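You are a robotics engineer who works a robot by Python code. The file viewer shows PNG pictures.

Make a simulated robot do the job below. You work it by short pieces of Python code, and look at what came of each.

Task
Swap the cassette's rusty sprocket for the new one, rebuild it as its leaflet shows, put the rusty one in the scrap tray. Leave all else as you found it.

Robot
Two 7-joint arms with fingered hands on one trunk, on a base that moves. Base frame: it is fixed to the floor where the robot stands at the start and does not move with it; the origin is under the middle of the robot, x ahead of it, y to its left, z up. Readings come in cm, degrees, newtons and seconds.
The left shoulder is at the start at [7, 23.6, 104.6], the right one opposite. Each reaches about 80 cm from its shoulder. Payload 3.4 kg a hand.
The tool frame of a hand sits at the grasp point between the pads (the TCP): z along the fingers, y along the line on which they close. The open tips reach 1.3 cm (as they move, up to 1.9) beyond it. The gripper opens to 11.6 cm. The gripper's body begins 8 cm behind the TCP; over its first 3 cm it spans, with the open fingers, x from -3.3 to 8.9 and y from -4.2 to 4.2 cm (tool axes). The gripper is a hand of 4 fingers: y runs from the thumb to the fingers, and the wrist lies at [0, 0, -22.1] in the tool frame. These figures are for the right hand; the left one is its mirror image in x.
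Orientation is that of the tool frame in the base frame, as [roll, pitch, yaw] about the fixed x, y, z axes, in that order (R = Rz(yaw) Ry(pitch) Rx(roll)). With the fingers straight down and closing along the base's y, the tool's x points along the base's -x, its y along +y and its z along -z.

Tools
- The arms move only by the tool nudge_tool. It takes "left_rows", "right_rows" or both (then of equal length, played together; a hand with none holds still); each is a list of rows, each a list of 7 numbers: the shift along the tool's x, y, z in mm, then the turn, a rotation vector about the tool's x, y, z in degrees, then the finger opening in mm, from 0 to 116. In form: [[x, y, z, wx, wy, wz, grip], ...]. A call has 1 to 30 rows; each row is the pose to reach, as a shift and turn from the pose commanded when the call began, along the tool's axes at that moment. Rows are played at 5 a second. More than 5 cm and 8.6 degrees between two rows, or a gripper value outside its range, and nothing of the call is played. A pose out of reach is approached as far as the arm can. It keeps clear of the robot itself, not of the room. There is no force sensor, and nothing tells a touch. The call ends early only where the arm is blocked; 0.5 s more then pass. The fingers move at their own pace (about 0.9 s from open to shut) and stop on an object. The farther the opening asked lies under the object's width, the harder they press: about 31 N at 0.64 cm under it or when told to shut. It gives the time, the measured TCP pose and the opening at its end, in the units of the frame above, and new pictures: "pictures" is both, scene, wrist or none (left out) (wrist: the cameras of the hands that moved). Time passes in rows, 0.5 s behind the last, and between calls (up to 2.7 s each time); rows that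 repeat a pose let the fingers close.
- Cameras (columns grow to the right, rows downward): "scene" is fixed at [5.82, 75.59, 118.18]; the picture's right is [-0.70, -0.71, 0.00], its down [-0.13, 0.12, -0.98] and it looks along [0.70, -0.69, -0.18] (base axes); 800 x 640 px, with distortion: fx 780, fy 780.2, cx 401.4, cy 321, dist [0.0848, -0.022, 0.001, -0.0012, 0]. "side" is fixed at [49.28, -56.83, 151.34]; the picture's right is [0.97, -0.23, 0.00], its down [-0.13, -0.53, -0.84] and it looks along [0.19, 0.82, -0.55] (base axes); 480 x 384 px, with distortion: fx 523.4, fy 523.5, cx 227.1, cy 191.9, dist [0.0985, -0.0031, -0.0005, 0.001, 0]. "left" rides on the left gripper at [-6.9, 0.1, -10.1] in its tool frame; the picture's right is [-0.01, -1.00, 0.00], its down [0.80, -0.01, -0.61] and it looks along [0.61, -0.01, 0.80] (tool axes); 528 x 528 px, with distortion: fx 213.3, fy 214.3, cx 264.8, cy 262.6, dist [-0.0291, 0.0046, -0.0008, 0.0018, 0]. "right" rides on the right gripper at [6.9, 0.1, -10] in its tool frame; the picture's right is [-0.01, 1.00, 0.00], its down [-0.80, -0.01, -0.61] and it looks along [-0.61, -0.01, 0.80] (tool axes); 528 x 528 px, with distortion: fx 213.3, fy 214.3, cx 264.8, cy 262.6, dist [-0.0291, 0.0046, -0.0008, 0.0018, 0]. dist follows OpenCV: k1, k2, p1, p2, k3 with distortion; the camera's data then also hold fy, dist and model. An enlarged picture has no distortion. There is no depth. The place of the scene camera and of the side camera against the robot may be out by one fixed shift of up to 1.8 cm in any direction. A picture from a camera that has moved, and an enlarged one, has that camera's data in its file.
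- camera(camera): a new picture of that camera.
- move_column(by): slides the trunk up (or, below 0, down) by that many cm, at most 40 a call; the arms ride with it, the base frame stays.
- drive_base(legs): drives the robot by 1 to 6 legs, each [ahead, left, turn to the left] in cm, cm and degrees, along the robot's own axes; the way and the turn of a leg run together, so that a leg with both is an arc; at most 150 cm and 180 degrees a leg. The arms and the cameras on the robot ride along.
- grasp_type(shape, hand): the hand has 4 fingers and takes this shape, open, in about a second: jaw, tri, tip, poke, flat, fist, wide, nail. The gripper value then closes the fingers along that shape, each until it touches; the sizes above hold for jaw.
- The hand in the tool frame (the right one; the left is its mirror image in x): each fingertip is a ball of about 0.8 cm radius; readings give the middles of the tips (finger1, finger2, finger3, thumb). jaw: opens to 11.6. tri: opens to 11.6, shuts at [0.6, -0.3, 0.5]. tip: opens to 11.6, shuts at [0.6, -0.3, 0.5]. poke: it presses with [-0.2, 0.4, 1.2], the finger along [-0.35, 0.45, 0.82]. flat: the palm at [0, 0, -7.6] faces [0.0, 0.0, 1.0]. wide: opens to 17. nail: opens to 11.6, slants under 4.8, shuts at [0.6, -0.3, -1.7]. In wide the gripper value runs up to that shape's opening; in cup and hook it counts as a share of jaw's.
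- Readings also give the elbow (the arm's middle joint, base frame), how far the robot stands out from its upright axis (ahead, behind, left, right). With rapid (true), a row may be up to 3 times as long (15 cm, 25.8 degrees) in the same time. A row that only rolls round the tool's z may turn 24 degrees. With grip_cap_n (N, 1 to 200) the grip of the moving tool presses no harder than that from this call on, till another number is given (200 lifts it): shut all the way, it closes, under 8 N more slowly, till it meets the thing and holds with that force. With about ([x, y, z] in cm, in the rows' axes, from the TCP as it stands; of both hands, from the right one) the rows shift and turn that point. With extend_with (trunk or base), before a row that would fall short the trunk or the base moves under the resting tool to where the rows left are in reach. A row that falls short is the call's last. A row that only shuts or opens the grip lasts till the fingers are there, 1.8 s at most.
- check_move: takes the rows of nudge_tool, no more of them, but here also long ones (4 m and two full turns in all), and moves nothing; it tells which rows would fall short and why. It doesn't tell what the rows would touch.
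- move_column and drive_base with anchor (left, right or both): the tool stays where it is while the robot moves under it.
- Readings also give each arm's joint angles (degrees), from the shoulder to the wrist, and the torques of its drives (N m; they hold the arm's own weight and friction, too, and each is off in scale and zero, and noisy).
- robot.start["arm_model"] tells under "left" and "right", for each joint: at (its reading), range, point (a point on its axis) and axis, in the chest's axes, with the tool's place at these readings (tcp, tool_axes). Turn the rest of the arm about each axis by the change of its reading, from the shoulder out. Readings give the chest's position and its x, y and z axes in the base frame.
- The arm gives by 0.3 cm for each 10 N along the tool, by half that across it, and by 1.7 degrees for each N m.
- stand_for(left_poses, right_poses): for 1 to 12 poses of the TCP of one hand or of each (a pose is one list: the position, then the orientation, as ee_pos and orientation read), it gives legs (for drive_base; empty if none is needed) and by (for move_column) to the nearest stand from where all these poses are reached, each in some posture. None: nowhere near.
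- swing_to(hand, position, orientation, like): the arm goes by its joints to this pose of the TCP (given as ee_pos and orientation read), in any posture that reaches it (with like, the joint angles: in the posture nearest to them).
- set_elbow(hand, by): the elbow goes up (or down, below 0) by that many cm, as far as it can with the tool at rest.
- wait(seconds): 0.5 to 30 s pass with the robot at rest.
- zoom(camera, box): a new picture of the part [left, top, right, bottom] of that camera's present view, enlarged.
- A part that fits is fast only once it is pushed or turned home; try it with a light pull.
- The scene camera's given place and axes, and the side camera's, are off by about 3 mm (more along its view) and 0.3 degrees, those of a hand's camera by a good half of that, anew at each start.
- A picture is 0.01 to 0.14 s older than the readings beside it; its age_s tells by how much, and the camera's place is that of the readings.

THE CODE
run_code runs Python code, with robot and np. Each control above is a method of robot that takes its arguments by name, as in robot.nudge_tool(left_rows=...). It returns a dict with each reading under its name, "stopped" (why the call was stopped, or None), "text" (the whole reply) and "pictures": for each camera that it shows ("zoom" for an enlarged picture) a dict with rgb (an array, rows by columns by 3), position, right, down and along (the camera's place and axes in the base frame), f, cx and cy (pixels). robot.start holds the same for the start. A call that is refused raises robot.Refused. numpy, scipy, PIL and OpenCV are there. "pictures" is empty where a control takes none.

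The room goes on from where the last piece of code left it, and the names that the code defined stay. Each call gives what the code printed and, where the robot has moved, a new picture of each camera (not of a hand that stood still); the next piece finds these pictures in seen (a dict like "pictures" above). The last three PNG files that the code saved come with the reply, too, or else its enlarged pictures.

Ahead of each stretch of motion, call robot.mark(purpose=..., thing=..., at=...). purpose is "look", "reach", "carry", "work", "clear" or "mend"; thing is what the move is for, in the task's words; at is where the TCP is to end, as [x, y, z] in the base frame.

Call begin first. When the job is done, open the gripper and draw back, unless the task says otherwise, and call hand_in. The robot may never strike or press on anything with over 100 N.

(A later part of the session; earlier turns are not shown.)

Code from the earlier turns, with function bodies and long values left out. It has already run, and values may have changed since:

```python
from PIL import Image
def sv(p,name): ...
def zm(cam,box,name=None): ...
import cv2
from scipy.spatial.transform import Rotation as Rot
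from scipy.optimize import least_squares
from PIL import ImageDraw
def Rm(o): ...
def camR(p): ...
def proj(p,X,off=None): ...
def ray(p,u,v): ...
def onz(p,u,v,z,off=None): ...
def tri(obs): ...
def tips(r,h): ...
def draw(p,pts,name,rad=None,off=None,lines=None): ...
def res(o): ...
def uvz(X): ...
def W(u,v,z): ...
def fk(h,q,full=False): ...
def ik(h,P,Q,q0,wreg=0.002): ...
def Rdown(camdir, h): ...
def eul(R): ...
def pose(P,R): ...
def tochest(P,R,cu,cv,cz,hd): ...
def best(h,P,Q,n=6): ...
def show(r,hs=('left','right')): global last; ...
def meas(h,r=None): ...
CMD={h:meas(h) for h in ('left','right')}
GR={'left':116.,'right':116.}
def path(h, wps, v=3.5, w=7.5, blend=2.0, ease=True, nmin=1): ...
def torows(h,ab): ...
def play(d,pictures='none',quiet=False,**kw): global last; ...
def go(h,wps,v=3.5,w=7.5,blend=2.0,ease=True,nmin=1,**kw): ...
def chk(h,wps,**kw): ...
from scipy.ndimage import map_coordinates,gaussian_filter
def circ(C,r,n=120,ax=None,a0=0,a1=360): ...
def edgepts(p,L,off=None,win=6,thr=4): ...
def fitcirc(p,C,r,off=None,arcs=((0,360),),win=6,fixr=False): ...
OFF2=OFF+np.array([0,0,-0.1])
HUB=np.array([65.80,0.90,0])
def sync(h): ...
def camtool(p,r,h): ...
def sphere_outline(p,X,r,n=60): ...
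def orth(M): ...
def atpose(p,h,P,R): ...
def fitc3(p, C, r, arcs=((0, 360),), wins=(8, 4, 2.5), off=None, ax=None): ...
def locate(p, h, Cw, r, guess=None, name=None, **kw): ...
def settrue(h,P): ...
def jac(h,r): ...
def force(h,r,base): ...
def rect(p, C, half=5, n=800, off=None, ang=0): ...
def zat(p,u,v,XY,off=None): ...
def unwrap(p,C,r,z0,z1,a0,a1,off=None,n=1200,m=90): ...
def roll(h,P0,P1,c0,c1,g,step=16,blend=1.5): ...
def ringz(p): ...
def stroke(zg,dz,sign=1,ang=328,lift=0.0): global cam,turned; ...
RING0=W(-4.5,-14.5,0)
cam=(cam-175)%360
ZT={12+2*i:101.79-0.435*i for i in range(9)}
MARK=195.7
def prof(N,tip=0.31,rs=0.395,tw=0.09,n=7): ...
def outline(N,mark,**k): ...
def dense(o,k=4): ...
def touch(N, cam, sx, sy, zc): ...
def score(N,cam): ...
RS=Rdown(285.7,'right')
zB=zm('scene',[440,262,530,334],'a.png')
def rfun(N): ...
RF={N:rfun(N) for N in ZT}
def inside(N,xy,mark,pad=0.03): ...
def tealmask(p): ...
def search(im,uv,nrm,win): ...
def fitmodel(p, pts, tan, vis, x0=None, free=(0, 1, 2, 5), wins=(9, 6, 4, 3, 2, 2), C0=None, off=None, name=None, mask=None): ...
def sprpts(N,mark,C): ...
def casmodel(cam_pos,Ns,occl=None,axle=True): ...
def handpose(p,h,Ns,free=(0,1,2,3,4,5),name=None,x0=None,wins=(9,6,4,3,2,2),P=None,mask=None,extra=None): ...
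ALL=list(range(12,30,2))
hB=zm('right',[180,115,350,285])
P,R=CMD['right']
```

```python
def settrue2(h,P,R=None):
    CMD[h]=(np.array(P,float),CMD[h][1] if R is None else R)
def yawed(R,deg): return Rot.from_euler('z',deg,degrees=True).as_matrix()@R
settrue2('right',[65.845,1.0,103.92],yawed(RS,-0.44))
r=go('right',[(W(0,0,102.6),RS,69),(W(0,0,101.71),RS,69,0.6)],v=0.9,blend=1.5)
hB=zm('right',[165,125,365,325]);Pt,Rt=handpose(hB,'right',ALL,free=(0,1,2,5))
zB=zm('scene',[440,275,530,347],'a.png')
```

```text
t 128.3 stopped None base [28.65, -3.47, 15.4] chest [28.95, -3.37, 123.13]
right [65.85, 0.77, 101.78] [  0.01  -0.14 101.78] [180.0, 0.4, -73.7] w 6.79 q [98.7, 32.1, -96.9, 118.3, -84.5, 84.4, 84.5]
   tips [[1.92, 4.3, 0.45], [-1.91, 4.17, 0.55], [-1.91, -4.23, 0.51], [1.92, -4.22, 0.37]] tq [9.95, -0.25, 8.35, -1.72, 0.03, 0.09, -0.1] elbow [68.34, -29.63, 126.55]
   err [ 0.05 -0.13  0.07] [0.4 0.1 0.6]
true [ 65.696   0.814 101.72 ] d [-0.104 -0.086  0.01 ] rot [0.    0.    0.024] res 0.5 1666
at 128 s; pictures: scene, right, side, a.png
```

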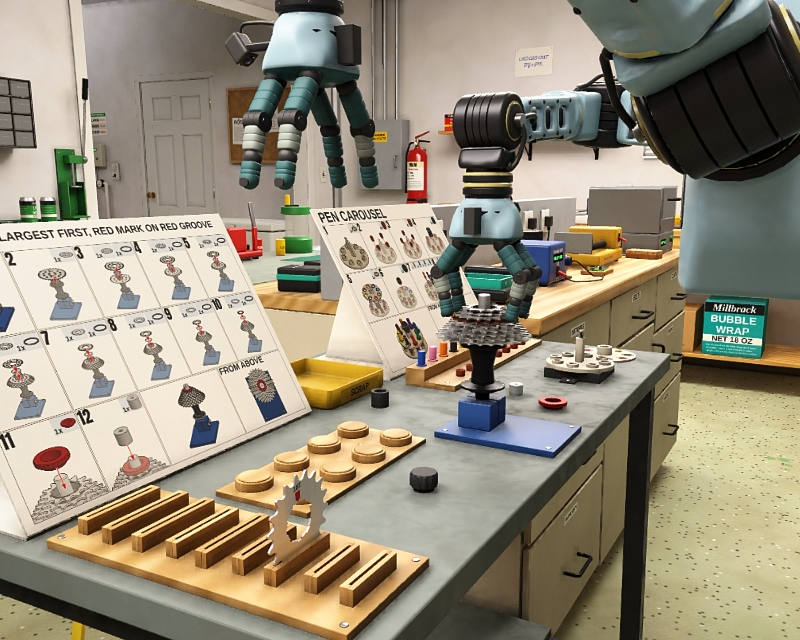

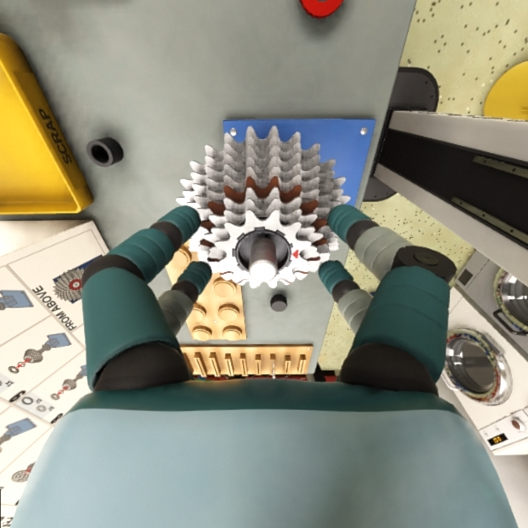

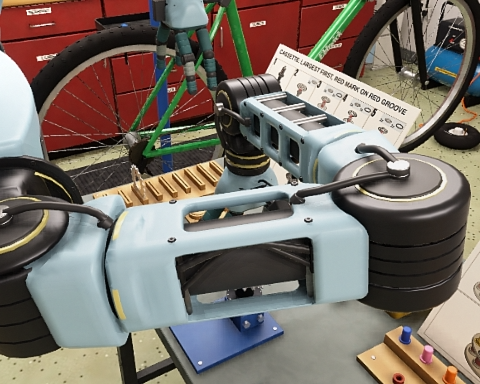

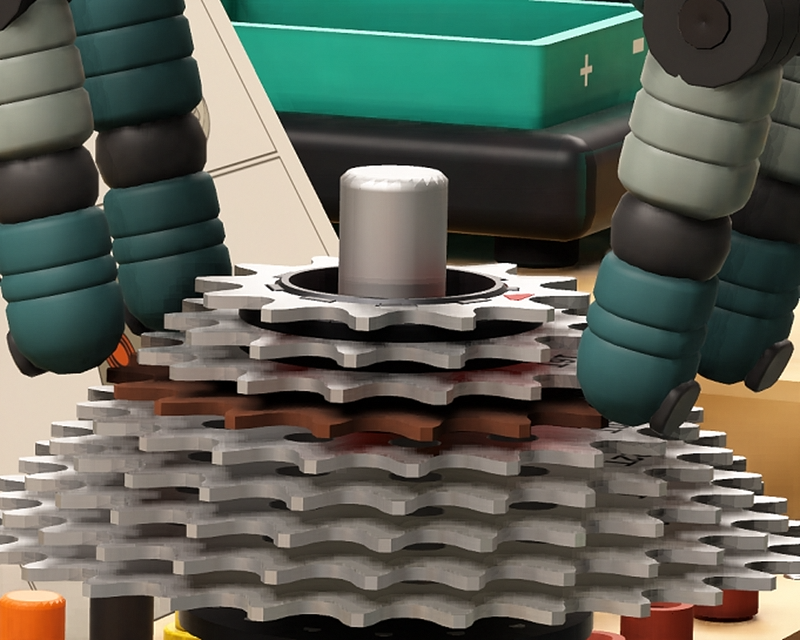

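```python
settrue2('right',Pt)
r=go('right',[(W(0,0,101.71),RS,69)],ease=False,quiet=True)
hB=zm('right',[165,125,365,325]);Pt,Rt=handpose(hB,'right',ALL,free=(0,1,2,5))
TB2=np.array(r['right_joint torques'])
r=go('right',[(None,None,0)],ease=False,nmin=3,grip_cap_n=6);print(force('right',r,TB2))
zB=zm('scene',[440,275,530,347],'a.png');hB=zm('right',[180,160,350,330],'c.png')
```

```text
true [ 65.77    0.885 101.704] d [-0.03  -0.015 -0.006] rot [0.    0.    0.013] res 0.5 1692
t 130.4 stopped None base [28.65, -3.47, 15.4] chest [28.89, -3.37, 123.14]
right [65.92, 0.88, 102.03] [  0.11  -0.05 102.03] [180.0, 0.4, -73.8] w 4.62 q [98.9, 31.9, -96.6, 117.7, -84.2, 84.6, 84.2]
   tips [[1.92, 3.15, 0.39], [-1.79, 3.06, 0.43], [-1.96, -2.97, 0.37], [1.86, -3.11, 0.4]] tq [8.53, -0.06, 6.06, -1.61, 0.15, 0.19, -0.12] elbow [68.36, -29.73, 126.57]
   err [ 0.12 -0.02  0.32] [0.4 0.1 0.5]
[-0.15 -0.11 -6.77  0.03 -0.   -0.02]
at 130 s; pictures: scene, right, side, a.png, c.png
```

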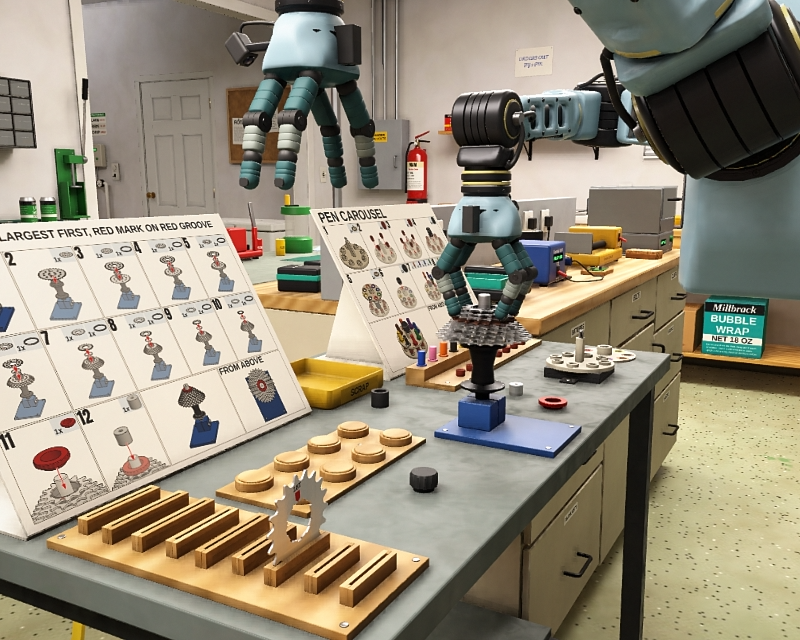

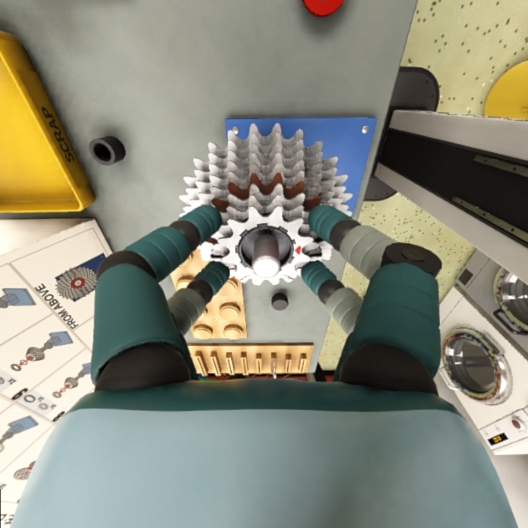

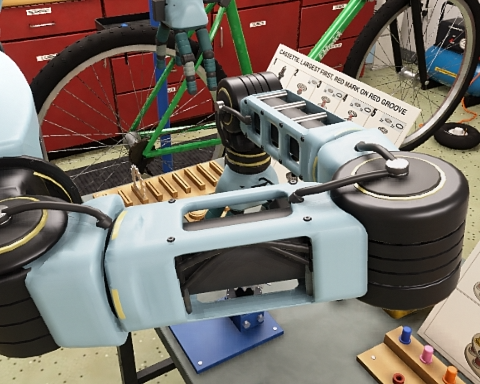

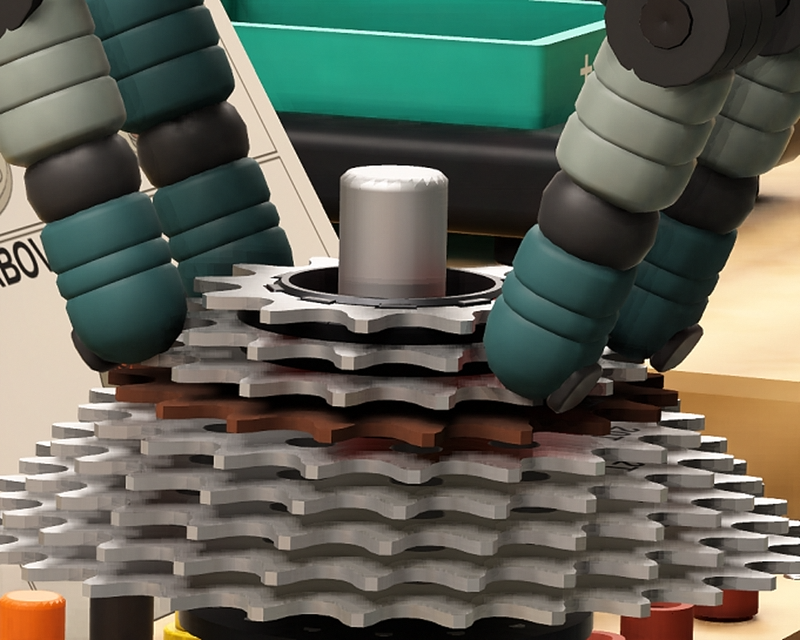

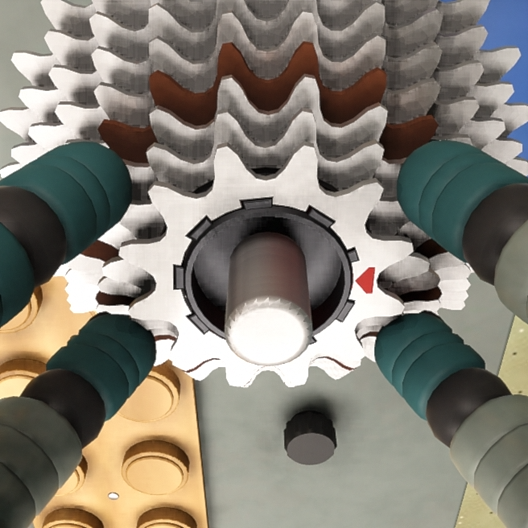

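```python
hB=zm('right',[165,125,365,325]);Pt,Rt=handpose(hB,'right',ALL,free=(0,1,2,5),x0=[0,0,-0.25,0,0,0])
for zc in (101.5,101.55,101.6,101.65):
    print(zc,[round(touch(N,285.7,1,1,zc)[0],2) for N in (12,14,16,18)],[round(np.sqrt(max((0.635/np.sin(np.pi/N)+np.sqrt(max(.64-max(zc-ZT[N],ZT[N]-.18-zc,0)**2,0)))**2-1.9**2,0)),2) for N in (12,14,16)])
z1=zm('scene',[490,298,525,326],'a.png');z2=zm('left',[440,160,528,240],'b.png');z3=zm('right',[295,195,345,245],'c.png')
```

```text
true [ 65.83    0.962 101.942] d [0.03  0.062 0.232] rot [ 0.     0.    -0.023] res 0.51 1383
101.5 [np.float64(2.81), np.float64(3.46), np.float64(3.57), 0] [np.float64(2.63), np.float64(3.11), np.float64(3.3)]
101.55 [np.float64(2.82), np.float64(3.45), np.float64(3.51), 0] [np.float64(2.64), np.float64(3.09), np.float64(3.23)]
101.6 [np.float64(2.82), np.float64(3.43), np.float64(3.44), 0] [np.float64(2.64), np.float64(3.08), np.float64(3.15)]
101.65 [np.float64(2.82), np.float64(3.41), np.float64(3.34), 0] [np.float64(2.64), np.float64(3.05), np.float64(3.04)]
at 130 s; pictures: a.png, b.png, c.png
```

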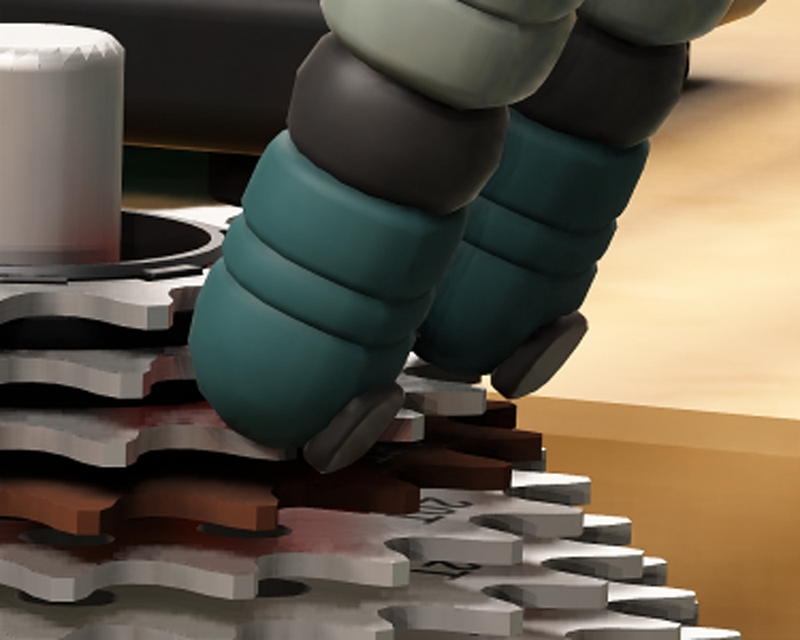

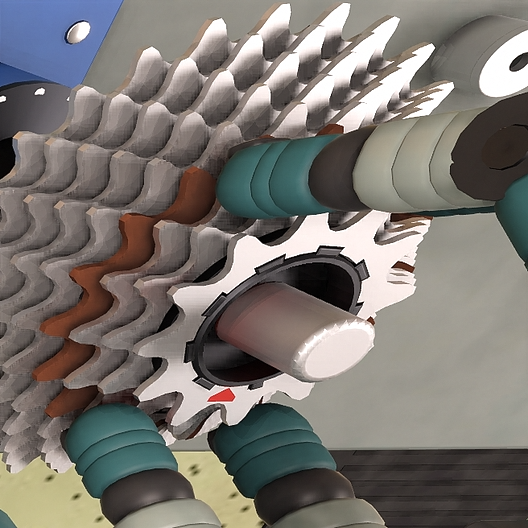

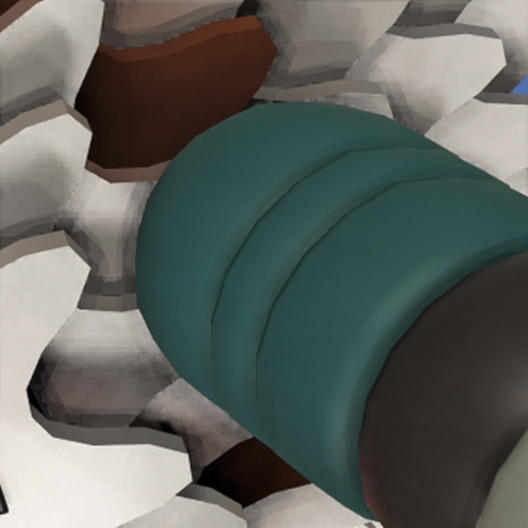

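```python
robot.mark(purpose='mend',thing='upper three sprockets with their spacers',at=list(W(0,0,100.0)))
r=robot.grasp_type(shape='nail',hand='right');GR['right']=116.
r=go('right',[(None,None,60)],ease=False,nmin=4,grip_cap_n=200)
zB=zm('scene',[430,262,540,350],'a.png')
```

```text
t 135.7 stopped None base [28.65, -3.47, 15.4] chest [28.91, -3.38, 123.13]
right [65.97, 0.75, 101.66] [  0.12  -0.19 101.66] [180.0, 0.4, -73.8] w 5.92 q [98.7, 31.9, -96.9, 117.8, -84.5, 84.4, 84.3]
   tips [[1.89, 3.52, -0.55], [-1.83, 3.53, -0.59], [-1.91, -3.36, -0.7], [1.9, -3.65, -0.59]] tq [9.82, 0.1, 8.35, -2.15, 0.08, 0.13, -0.16] elbow [68.52, -29.51, 126.64]
   err [ 0.17 -0.15 -0.05] [0.4 0.1 0.5]
at 136 s; pictures: scene, right, side, a.png
```

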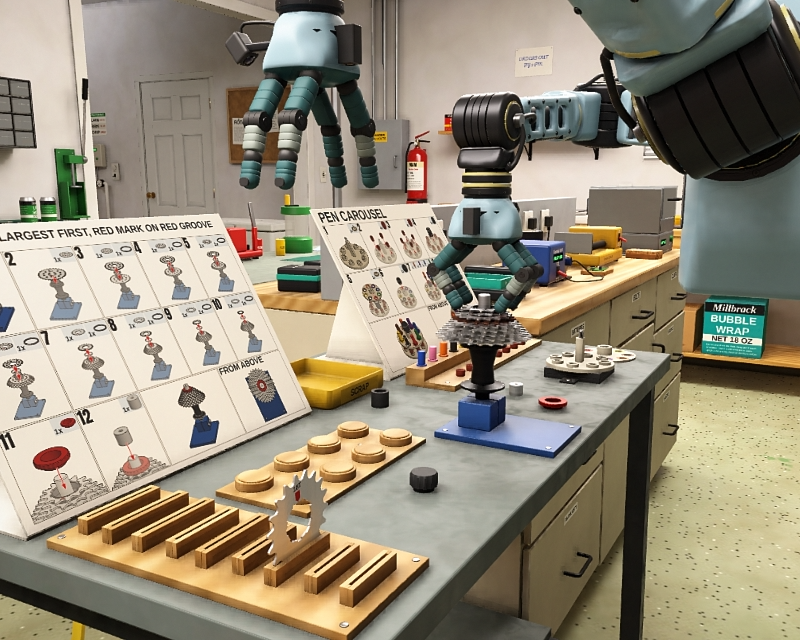

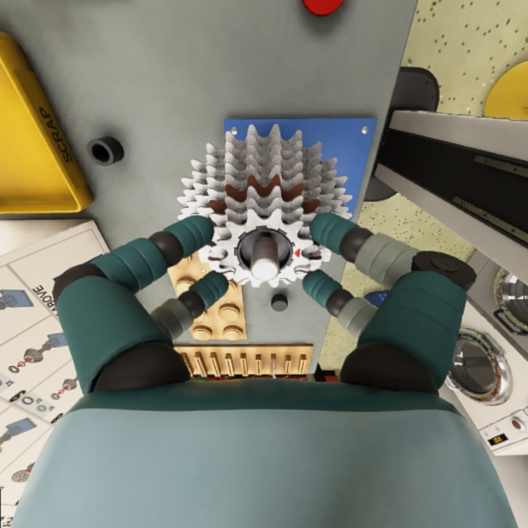

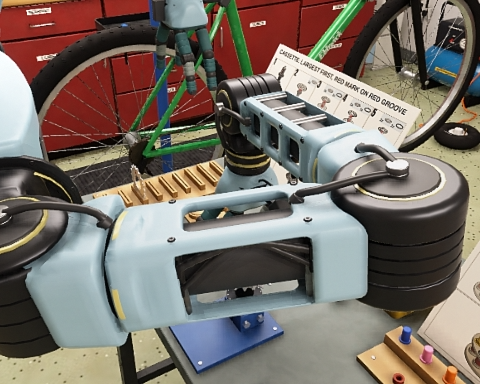

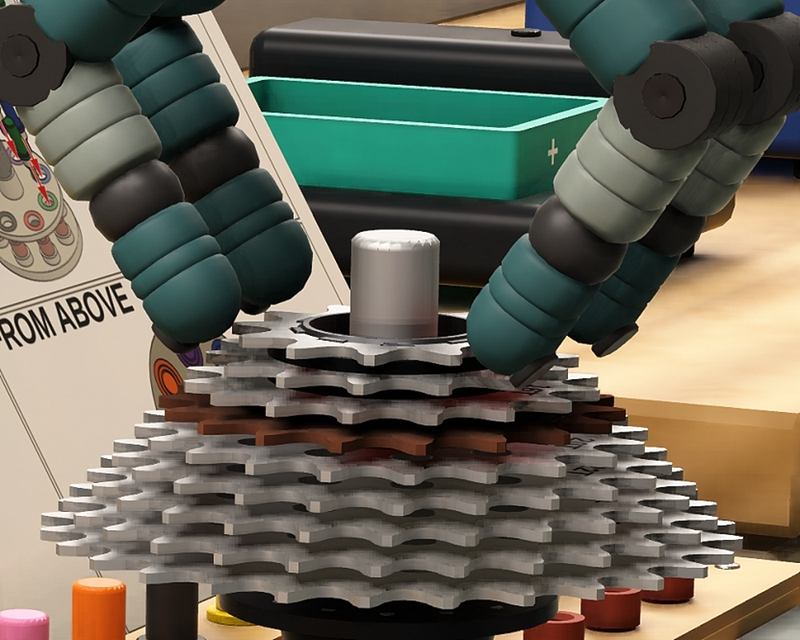

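```python
r=go('right',[(None,None,50)],ease=False,nmin=3)
zB=zm('scene',[430,262,540,350],'a.png');hB=zm('right',[165,125,365,325]);Pt,Rt=handpose(hB,'right',ALL,free=(0,1,2,5))
```

```text
t 137.1 stopped None base [28.65, -3.47, 15.4] chest [28.95, -3.37, 123.13]
right [65.99, 0.76, 101.64] [  0.15  -0.19 101.64] [180.0, 0.3, -73.8] w 4.92 q [98.7, 31.9, -96.9, 117.9, -84.5, 84.4, 84.3]
   tips [[1.97, 2.52, -1.25], [-1.88, 2.52, -1.34], [-1.94, -2.51, -1.34], [1.93, -2.77, -1.2]] tq [10.07, 0.11, 8.39, -1.61, 0.06, 0.15, -0.12] elbow [68.52, -29.51, 126.64]
   err [ 0.19 -0.14 -0.07] [0.3 0.1 0.5]
true [ 65.815   0.928 101.681] d [ 0.015  0.028 -0.029] rot [0.    0.    0.006] res 0.5 1547
at 137 s; pictures: scene, right, side, a.png
```

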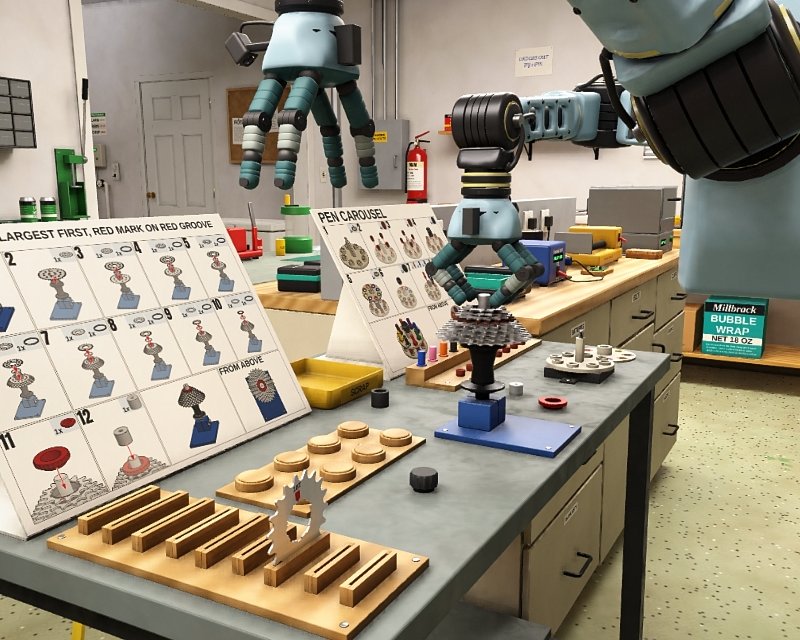

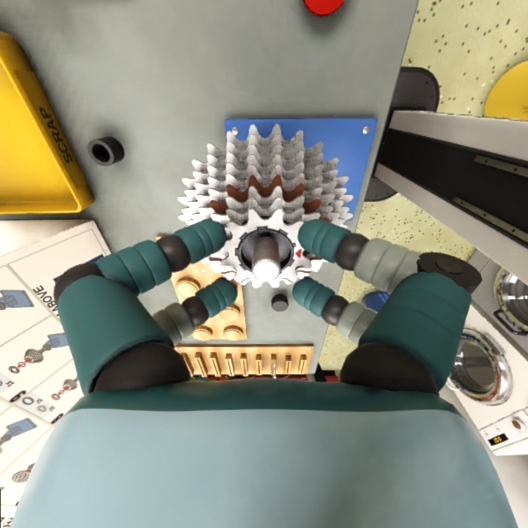

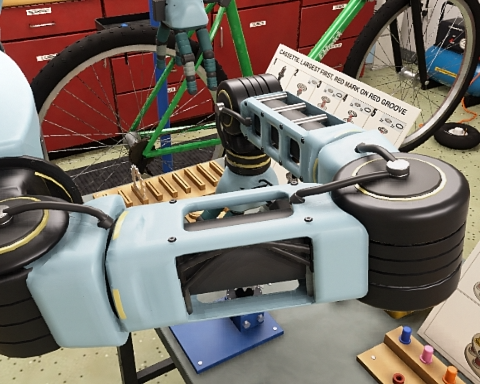

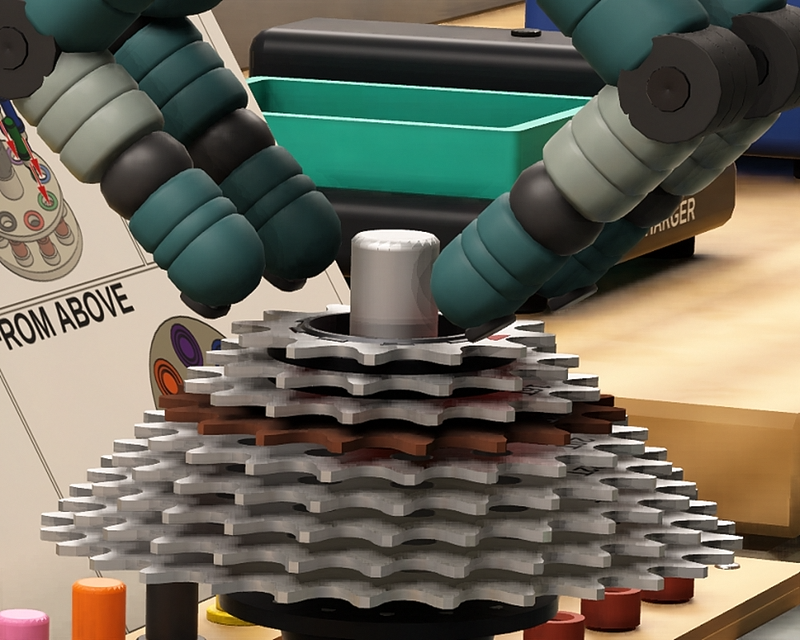

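```python
r=robot.wait(seconds=1.0);show(r,('right',))
zB=zm('scene',[430,262,540,350],'a.png')
```

```text
t 138.1 stopped None base [28.65, -3.47, 15.4] chest [28.95, -3.37, 123.13]
right [65.98, 0.76, 101.64] [  0.14  -0.18 101.64] [180.0, 0.3, -73.8] w 4.98 q [98.7, 31.9, -96.9, 117.9, -84.5, 84.4, 84.3]
   tips [[1.92, 3.05, -1.21], [-1.93, 2.98, -1.2], [-1.94, -3.03, -1.19], [1.92, -3.03, -1.22]] tq [10.41, 0.28, 8.17, -1.64, 0.06, 0.17, -0.09] elbow [68.52, -29.51, 126.64]
at 138 s; pictures: scene, side, a.png
```

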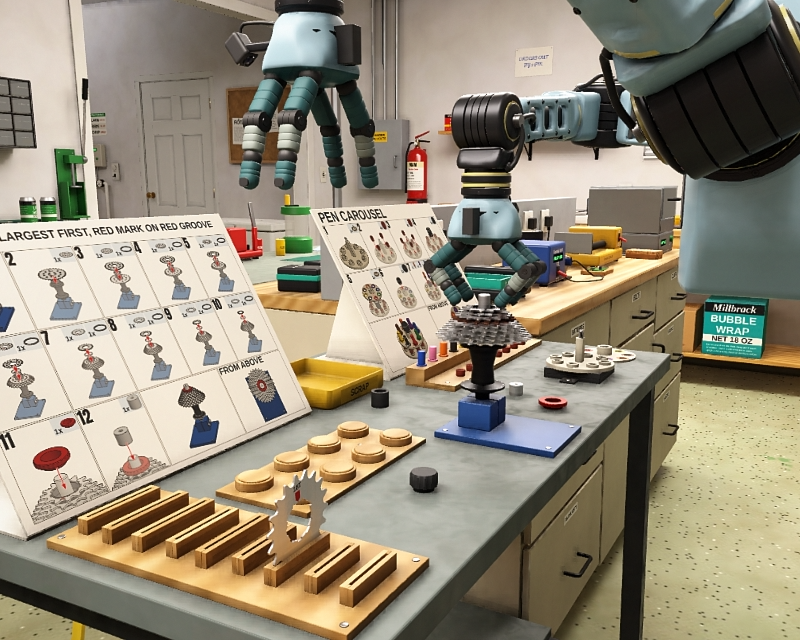

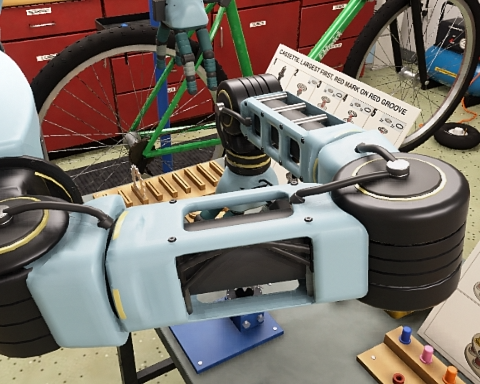

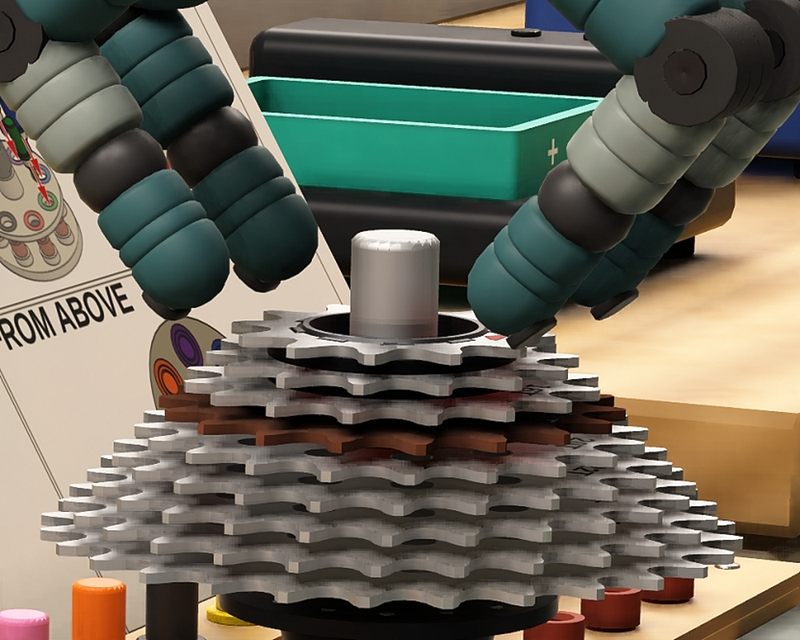

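```python
settrue2('right',Pt)
r=go('right',[(W(0,0,101.3),RS,53.5),(W(0,0,100.5),RS,53.5)],v=0.4,blend=1);print(force('right',r,TB2))
zB=zm('scene',[440,275,530,347],'a.png');hB=zm('right',[165,135,365,335]);Pt,Rt=handpose(hB,'right',ALL,free=(0,1,2,5))
z1=zm('scene',[490,298,525,326],'b.png');z2=zm('scene',[442,298,477,326],'c.png')
```

```text
t 139.1 stopped None base [28.65, -3.47, 15.4] chest [28.95, -3.37, 123.17]
right [65.84, 0.85, 100.6] [  0.03  -0.06 100.6 ] [179.9, 0.4, -73.8] w 5.32 q [98.4, 31.8, -98.7, 118.0, -85.6, 82.8, 84.5]
   tips [[1.95, 3.32, -0.92], [-1.88, 3.38, -1.0], [-1.98, -3.27, -1.0], [1.93, -3.33, -0.98]] tq [9.76, 0.65, 7.71, -1.1, -0.02, 0.12, -0.13] elbow [68.21, -29.57, 126.37]
   err [ 0.04 -0.05  0.1 ] [0.4 0.2 0.5]
[ 0.05 -0.09 -2.45  0.1  -0.07 -0.  ]
true [ 65.789   0.898 100.65 ] d [-0.011 -0.002  0.15 ] rot [ 0.    0.   -0.05] res 0.5 1471
at 139 s; pictures: scene, right, side, a.png, b.png, c.png
```

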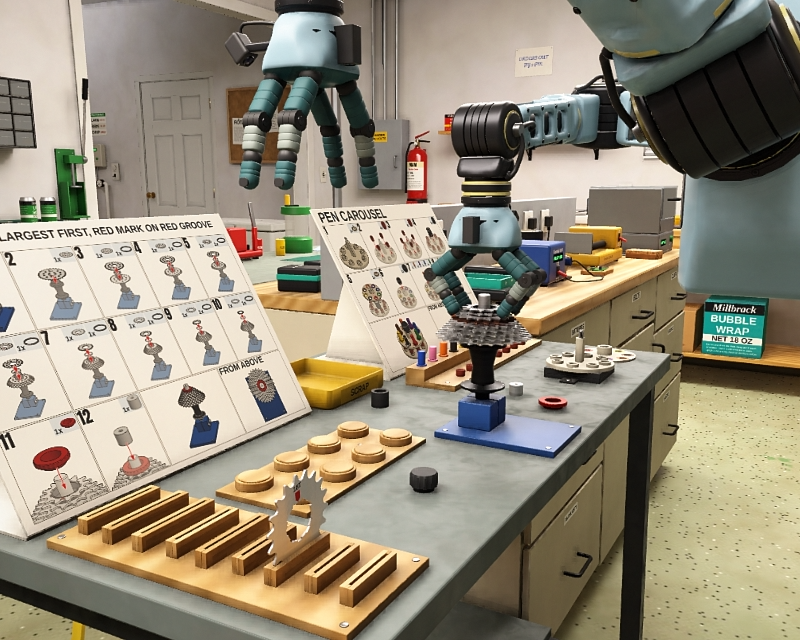

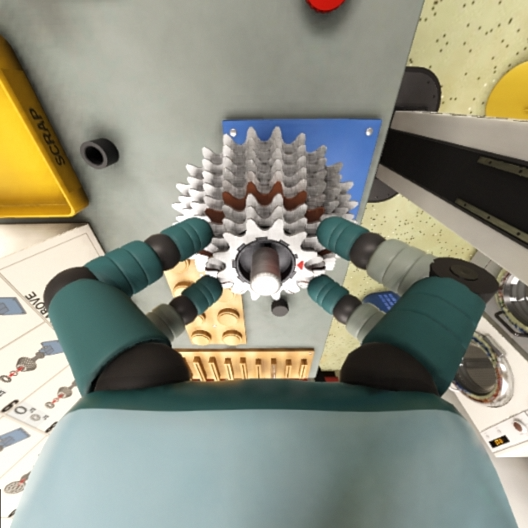

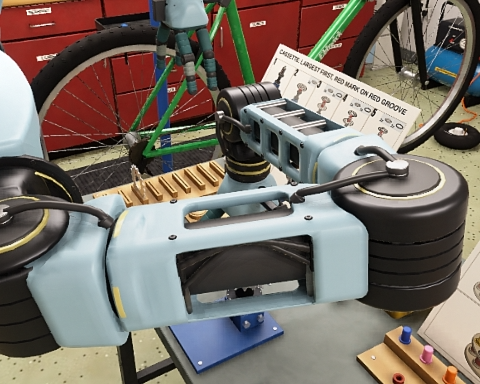

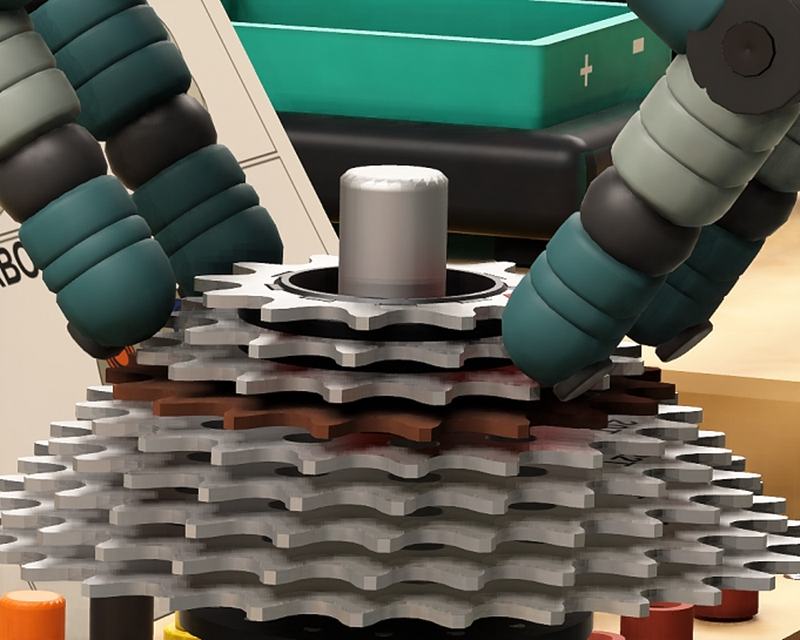

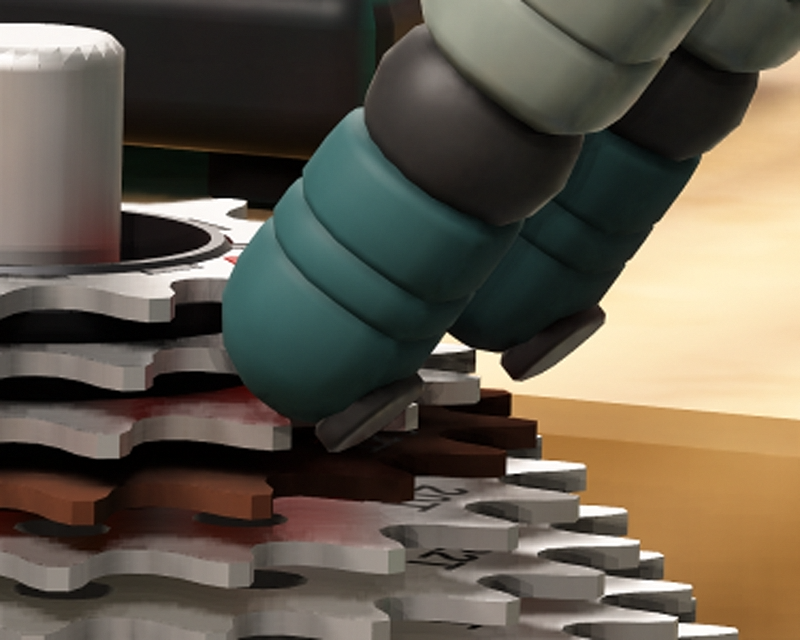

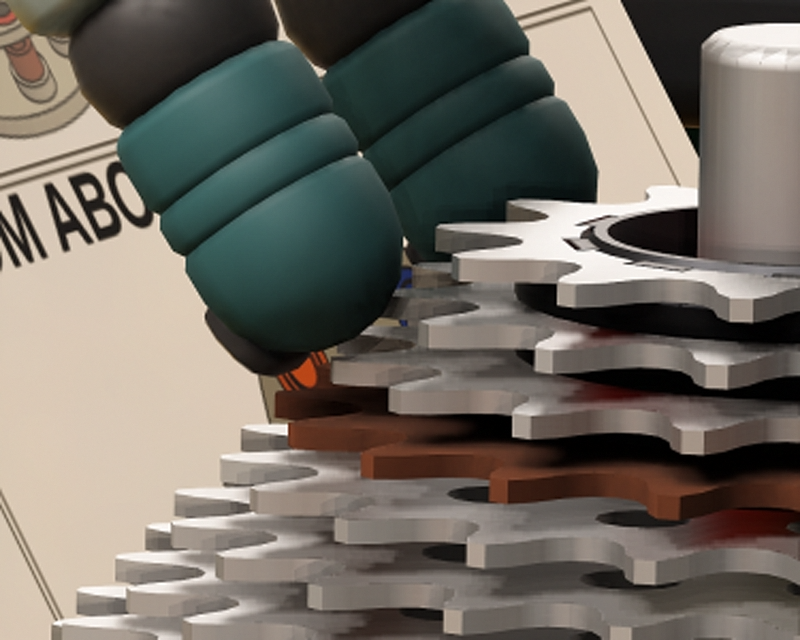

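```python
r=go('right',[(W(0,0,100.1),RS,53.5)],v=0.2,blend=0);print(force('right',r,TB2))
zB=zm('scene',[440,275,530,347],'a.png');hB=zm('right',[165,135,365,335]);Pt,Rt=handpose(hB,'right',ALL,free=(0,1,2,5),x0=[0,0,-0.25,0,0,0])
z1=zm('scene',[490,298,525,326],'b.png');z2=zm('scene',[442,298,477,326],'c.png')
```

```text
t 140.0 stopped None base [28.65, -3.47, 15.4] chest [28.89, -3.37, 123.18]
right [65.8, 0.68, 100.58] [ -0.06  -0.21 100.58] [-179.9, 0.4, -73.8] w 5.31 q [98.2, 31.8, -98.8, 118.1, -86.0, 82.5, 84.6]
   tips [[1.95, 3.32, -0.92], [-1.88, 3.38, -1.0], [-1.98, -3.27, -1.0], [1.93, -3.33, -0.98]] tq [8.29, 0.25, 6.3, -0.64, 0.25, 0.16, -0.11] elbow [68.4, -29.81, 126.34]
   err [ 0.   -0.22  0.48] [0.4 0.  0.5]
[-1.13 -0.41 -6.53  0.09 -0.08 -0.02]
true [ 65.76    0.898 100.482] d [-0.04  -0.002  0.382] rot [0.   0.   0.03] res 0.51 1371
at 140 s; pictures: scene, side, a.png, b.png, c.png
```

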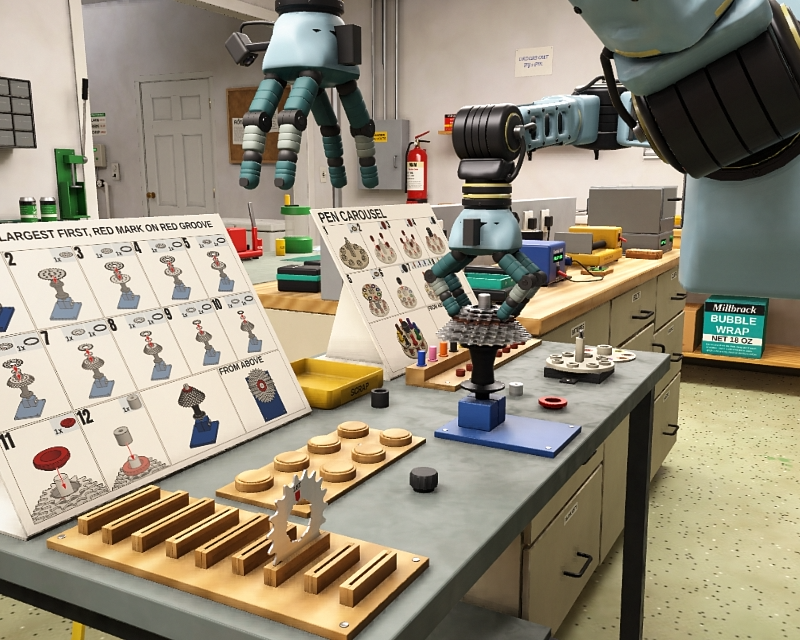

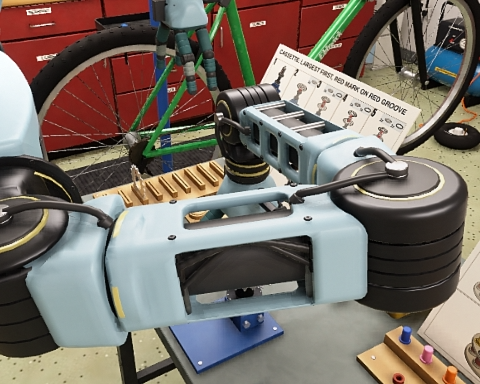

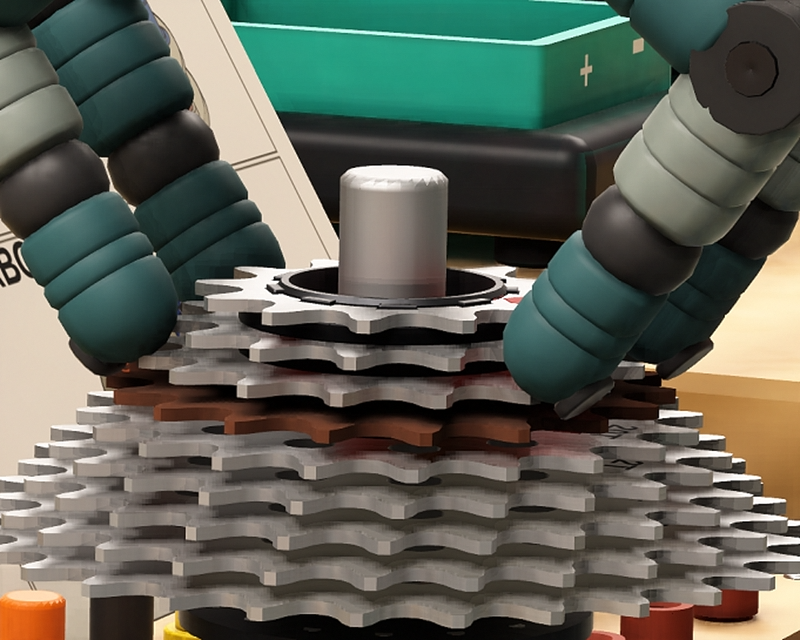

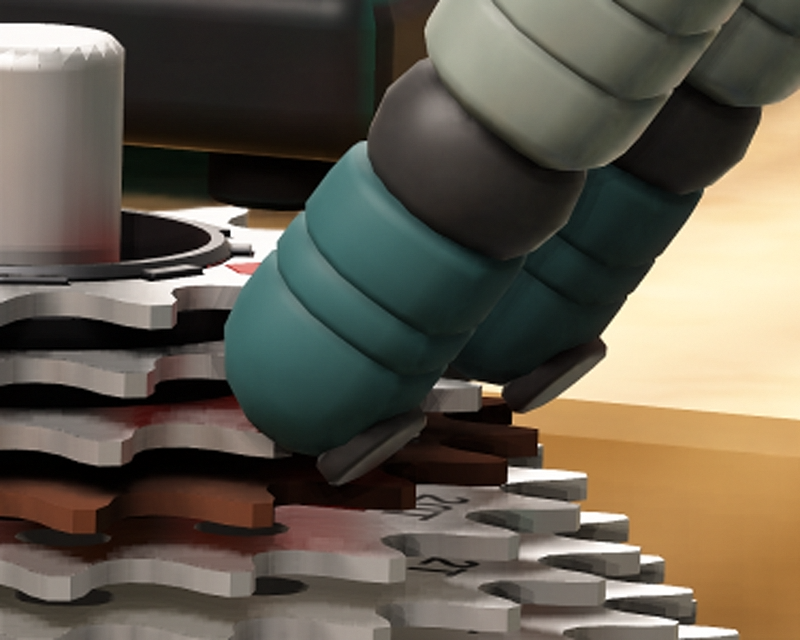

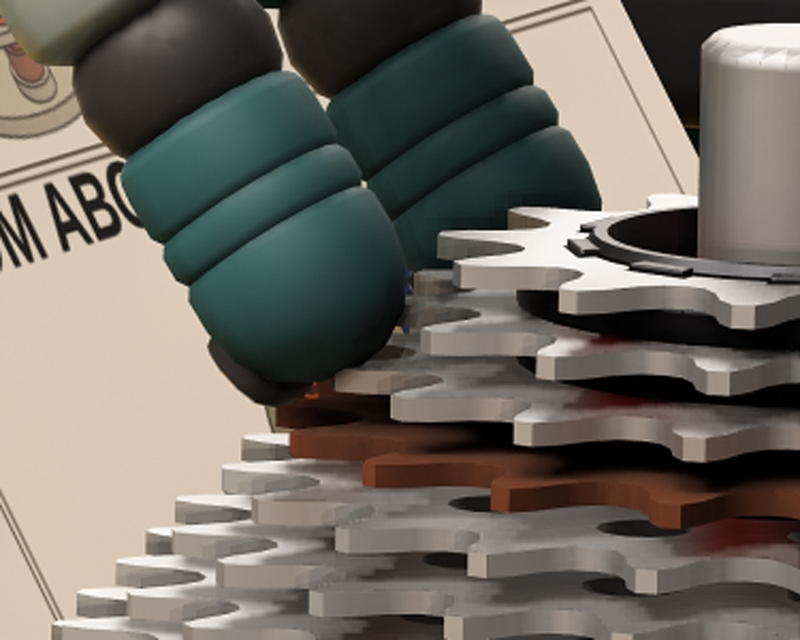

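```python
r=go('right',[(None,None,0)],ease=False,nmin=3,grip_cap_n=7);print(force('right',r,TB2))
zB=zm('scene',[440,275,530,347],'a.png');hB=zm('right',[165,135,365,335]);Pt,Rt=handpose(hB,'right',ALL,free=(0,1,2,5),x0=[0,0,-0.25,0,0,0])
z1=zm('scene',[490,298,525,326],'b.png');z2=zm('scene',[442,298,477,326],'c.png')
```

```text
t 141.2 stopped None base [28.65, -3.47, 15.4] chest [28.86, -3.42, 123.22]
right [65.79, 0.67, 100.56] [ -0.07  -0.22 100.56] [-179.9, 0.4, -73.8] w 5.15 q [98.2, 31.8, -98.8, 118.1, -86.0, 82.5, 84.6]
   tips [[1.82, 3.06, -1.08], [-1.88, 3.1, -1.11], [-1.92, -3.1, -1.16], [1.97, -3.18, -1.06]] tq [7.97, -0.02, 6.06, -1.51, 0.15, 0.21, -0.1] elbow [68.45, -29.37, 126.06]
   err [-0.01 -0.23  0.46] [0.4 0.  0.5]
[-0.26 -0.17 -7.65  0.03 -0.02 -0.04]
true [ 65.743   0.881 100.456] d [-0.057 -0.019  0.356] rot [0.    0.    0.043] res 0.51 1376
at 141 s; pictures: scene, side, a.png, b.png, c.png
```

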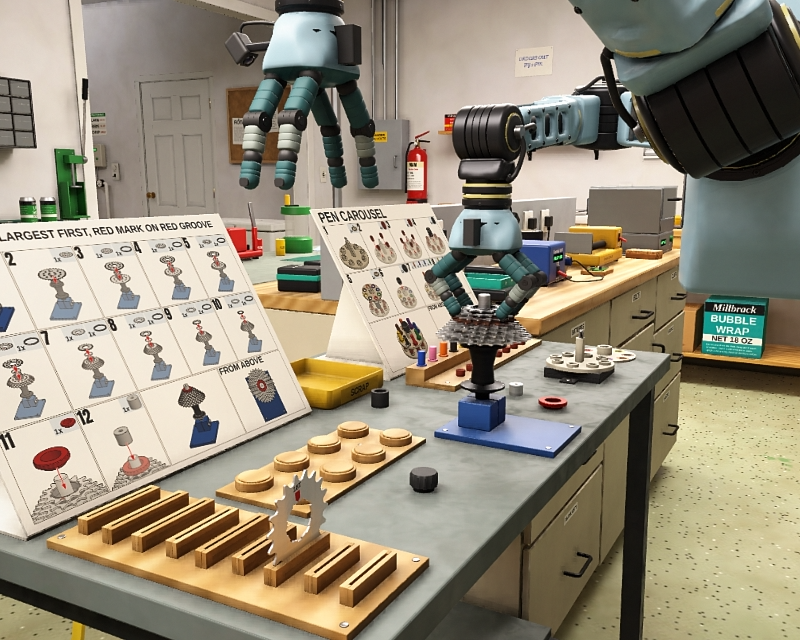

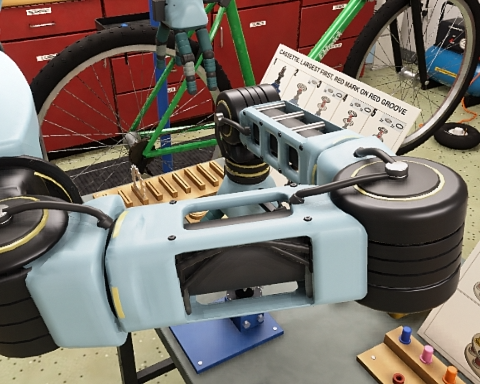

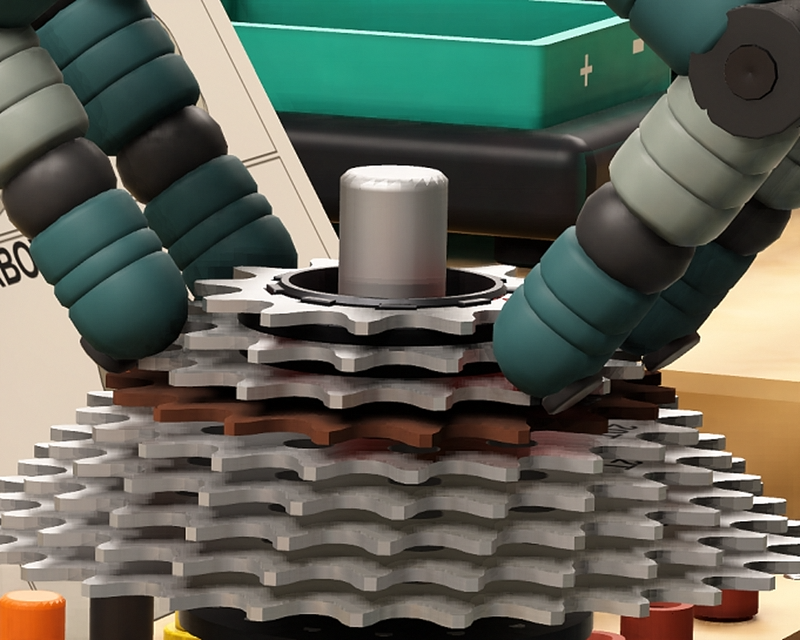

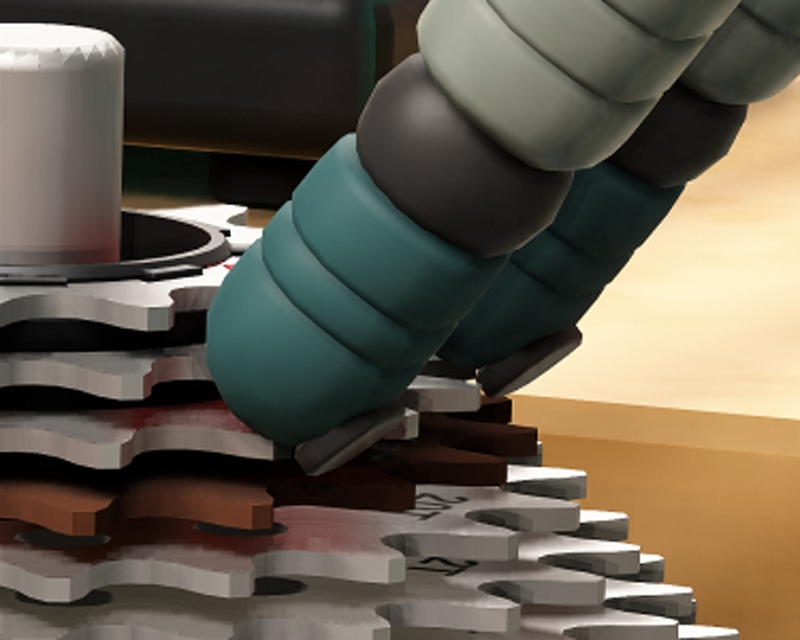

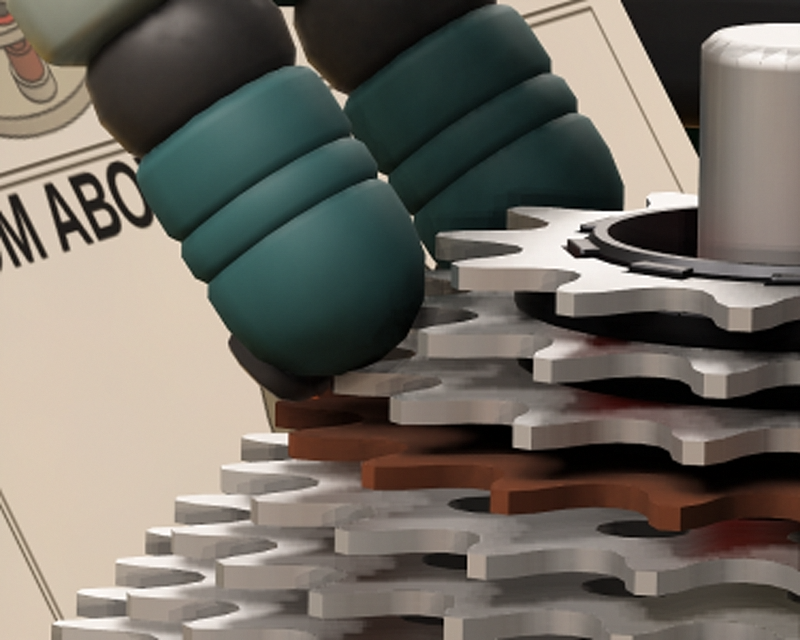

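```python
robot.mark(purpose='carry',thing='upper three sprockets with their spacers',at=list(W(0,0,104.5)))
r=go('right',[(W(0,0,100.95),RS,0)],v=0.2,blend=1,grip_cap_n=10);print(force('right',r,TB2))
zB=zm('scene',[440,275,530,347],'a.png')
z1=zm('scene',[490,298,525,326],'b.png');z2=zm('scene',[442,298,477,326],'c.png')
```

```text
t 142.7 stopped None base [28.65, -3.47, 15.4] chest [28.87, -3.39, 123.31]
right [65.88, 0.82, 100.99] [  0.06  -0.1  100.99] [180.0, 0.3, -73.8] w 5.15 q [98.7, 31.8, -98.3, 118.0, -85.2, 83.2, 84.4]
   tips [[1.82, 3.06, -1.08], [-1.88, 3.1, -1.11], [-1.92, -3.1, -1.16], [1.97, -3.18, -1.06]] tq [10.95, 0.78, 9.19, -1.92, -0.02, 0.17, -0.12] elbow [68.42, -29.57, 126.46]
   err [ 0.08 -0.08  0.04] [0.3 0.1 0.5]
[ 0.57 -0.13  2.06  0.07 -0.   -0.02]
at 143 s; pictures: scene, right, side, a.png, b.png, c.png
```

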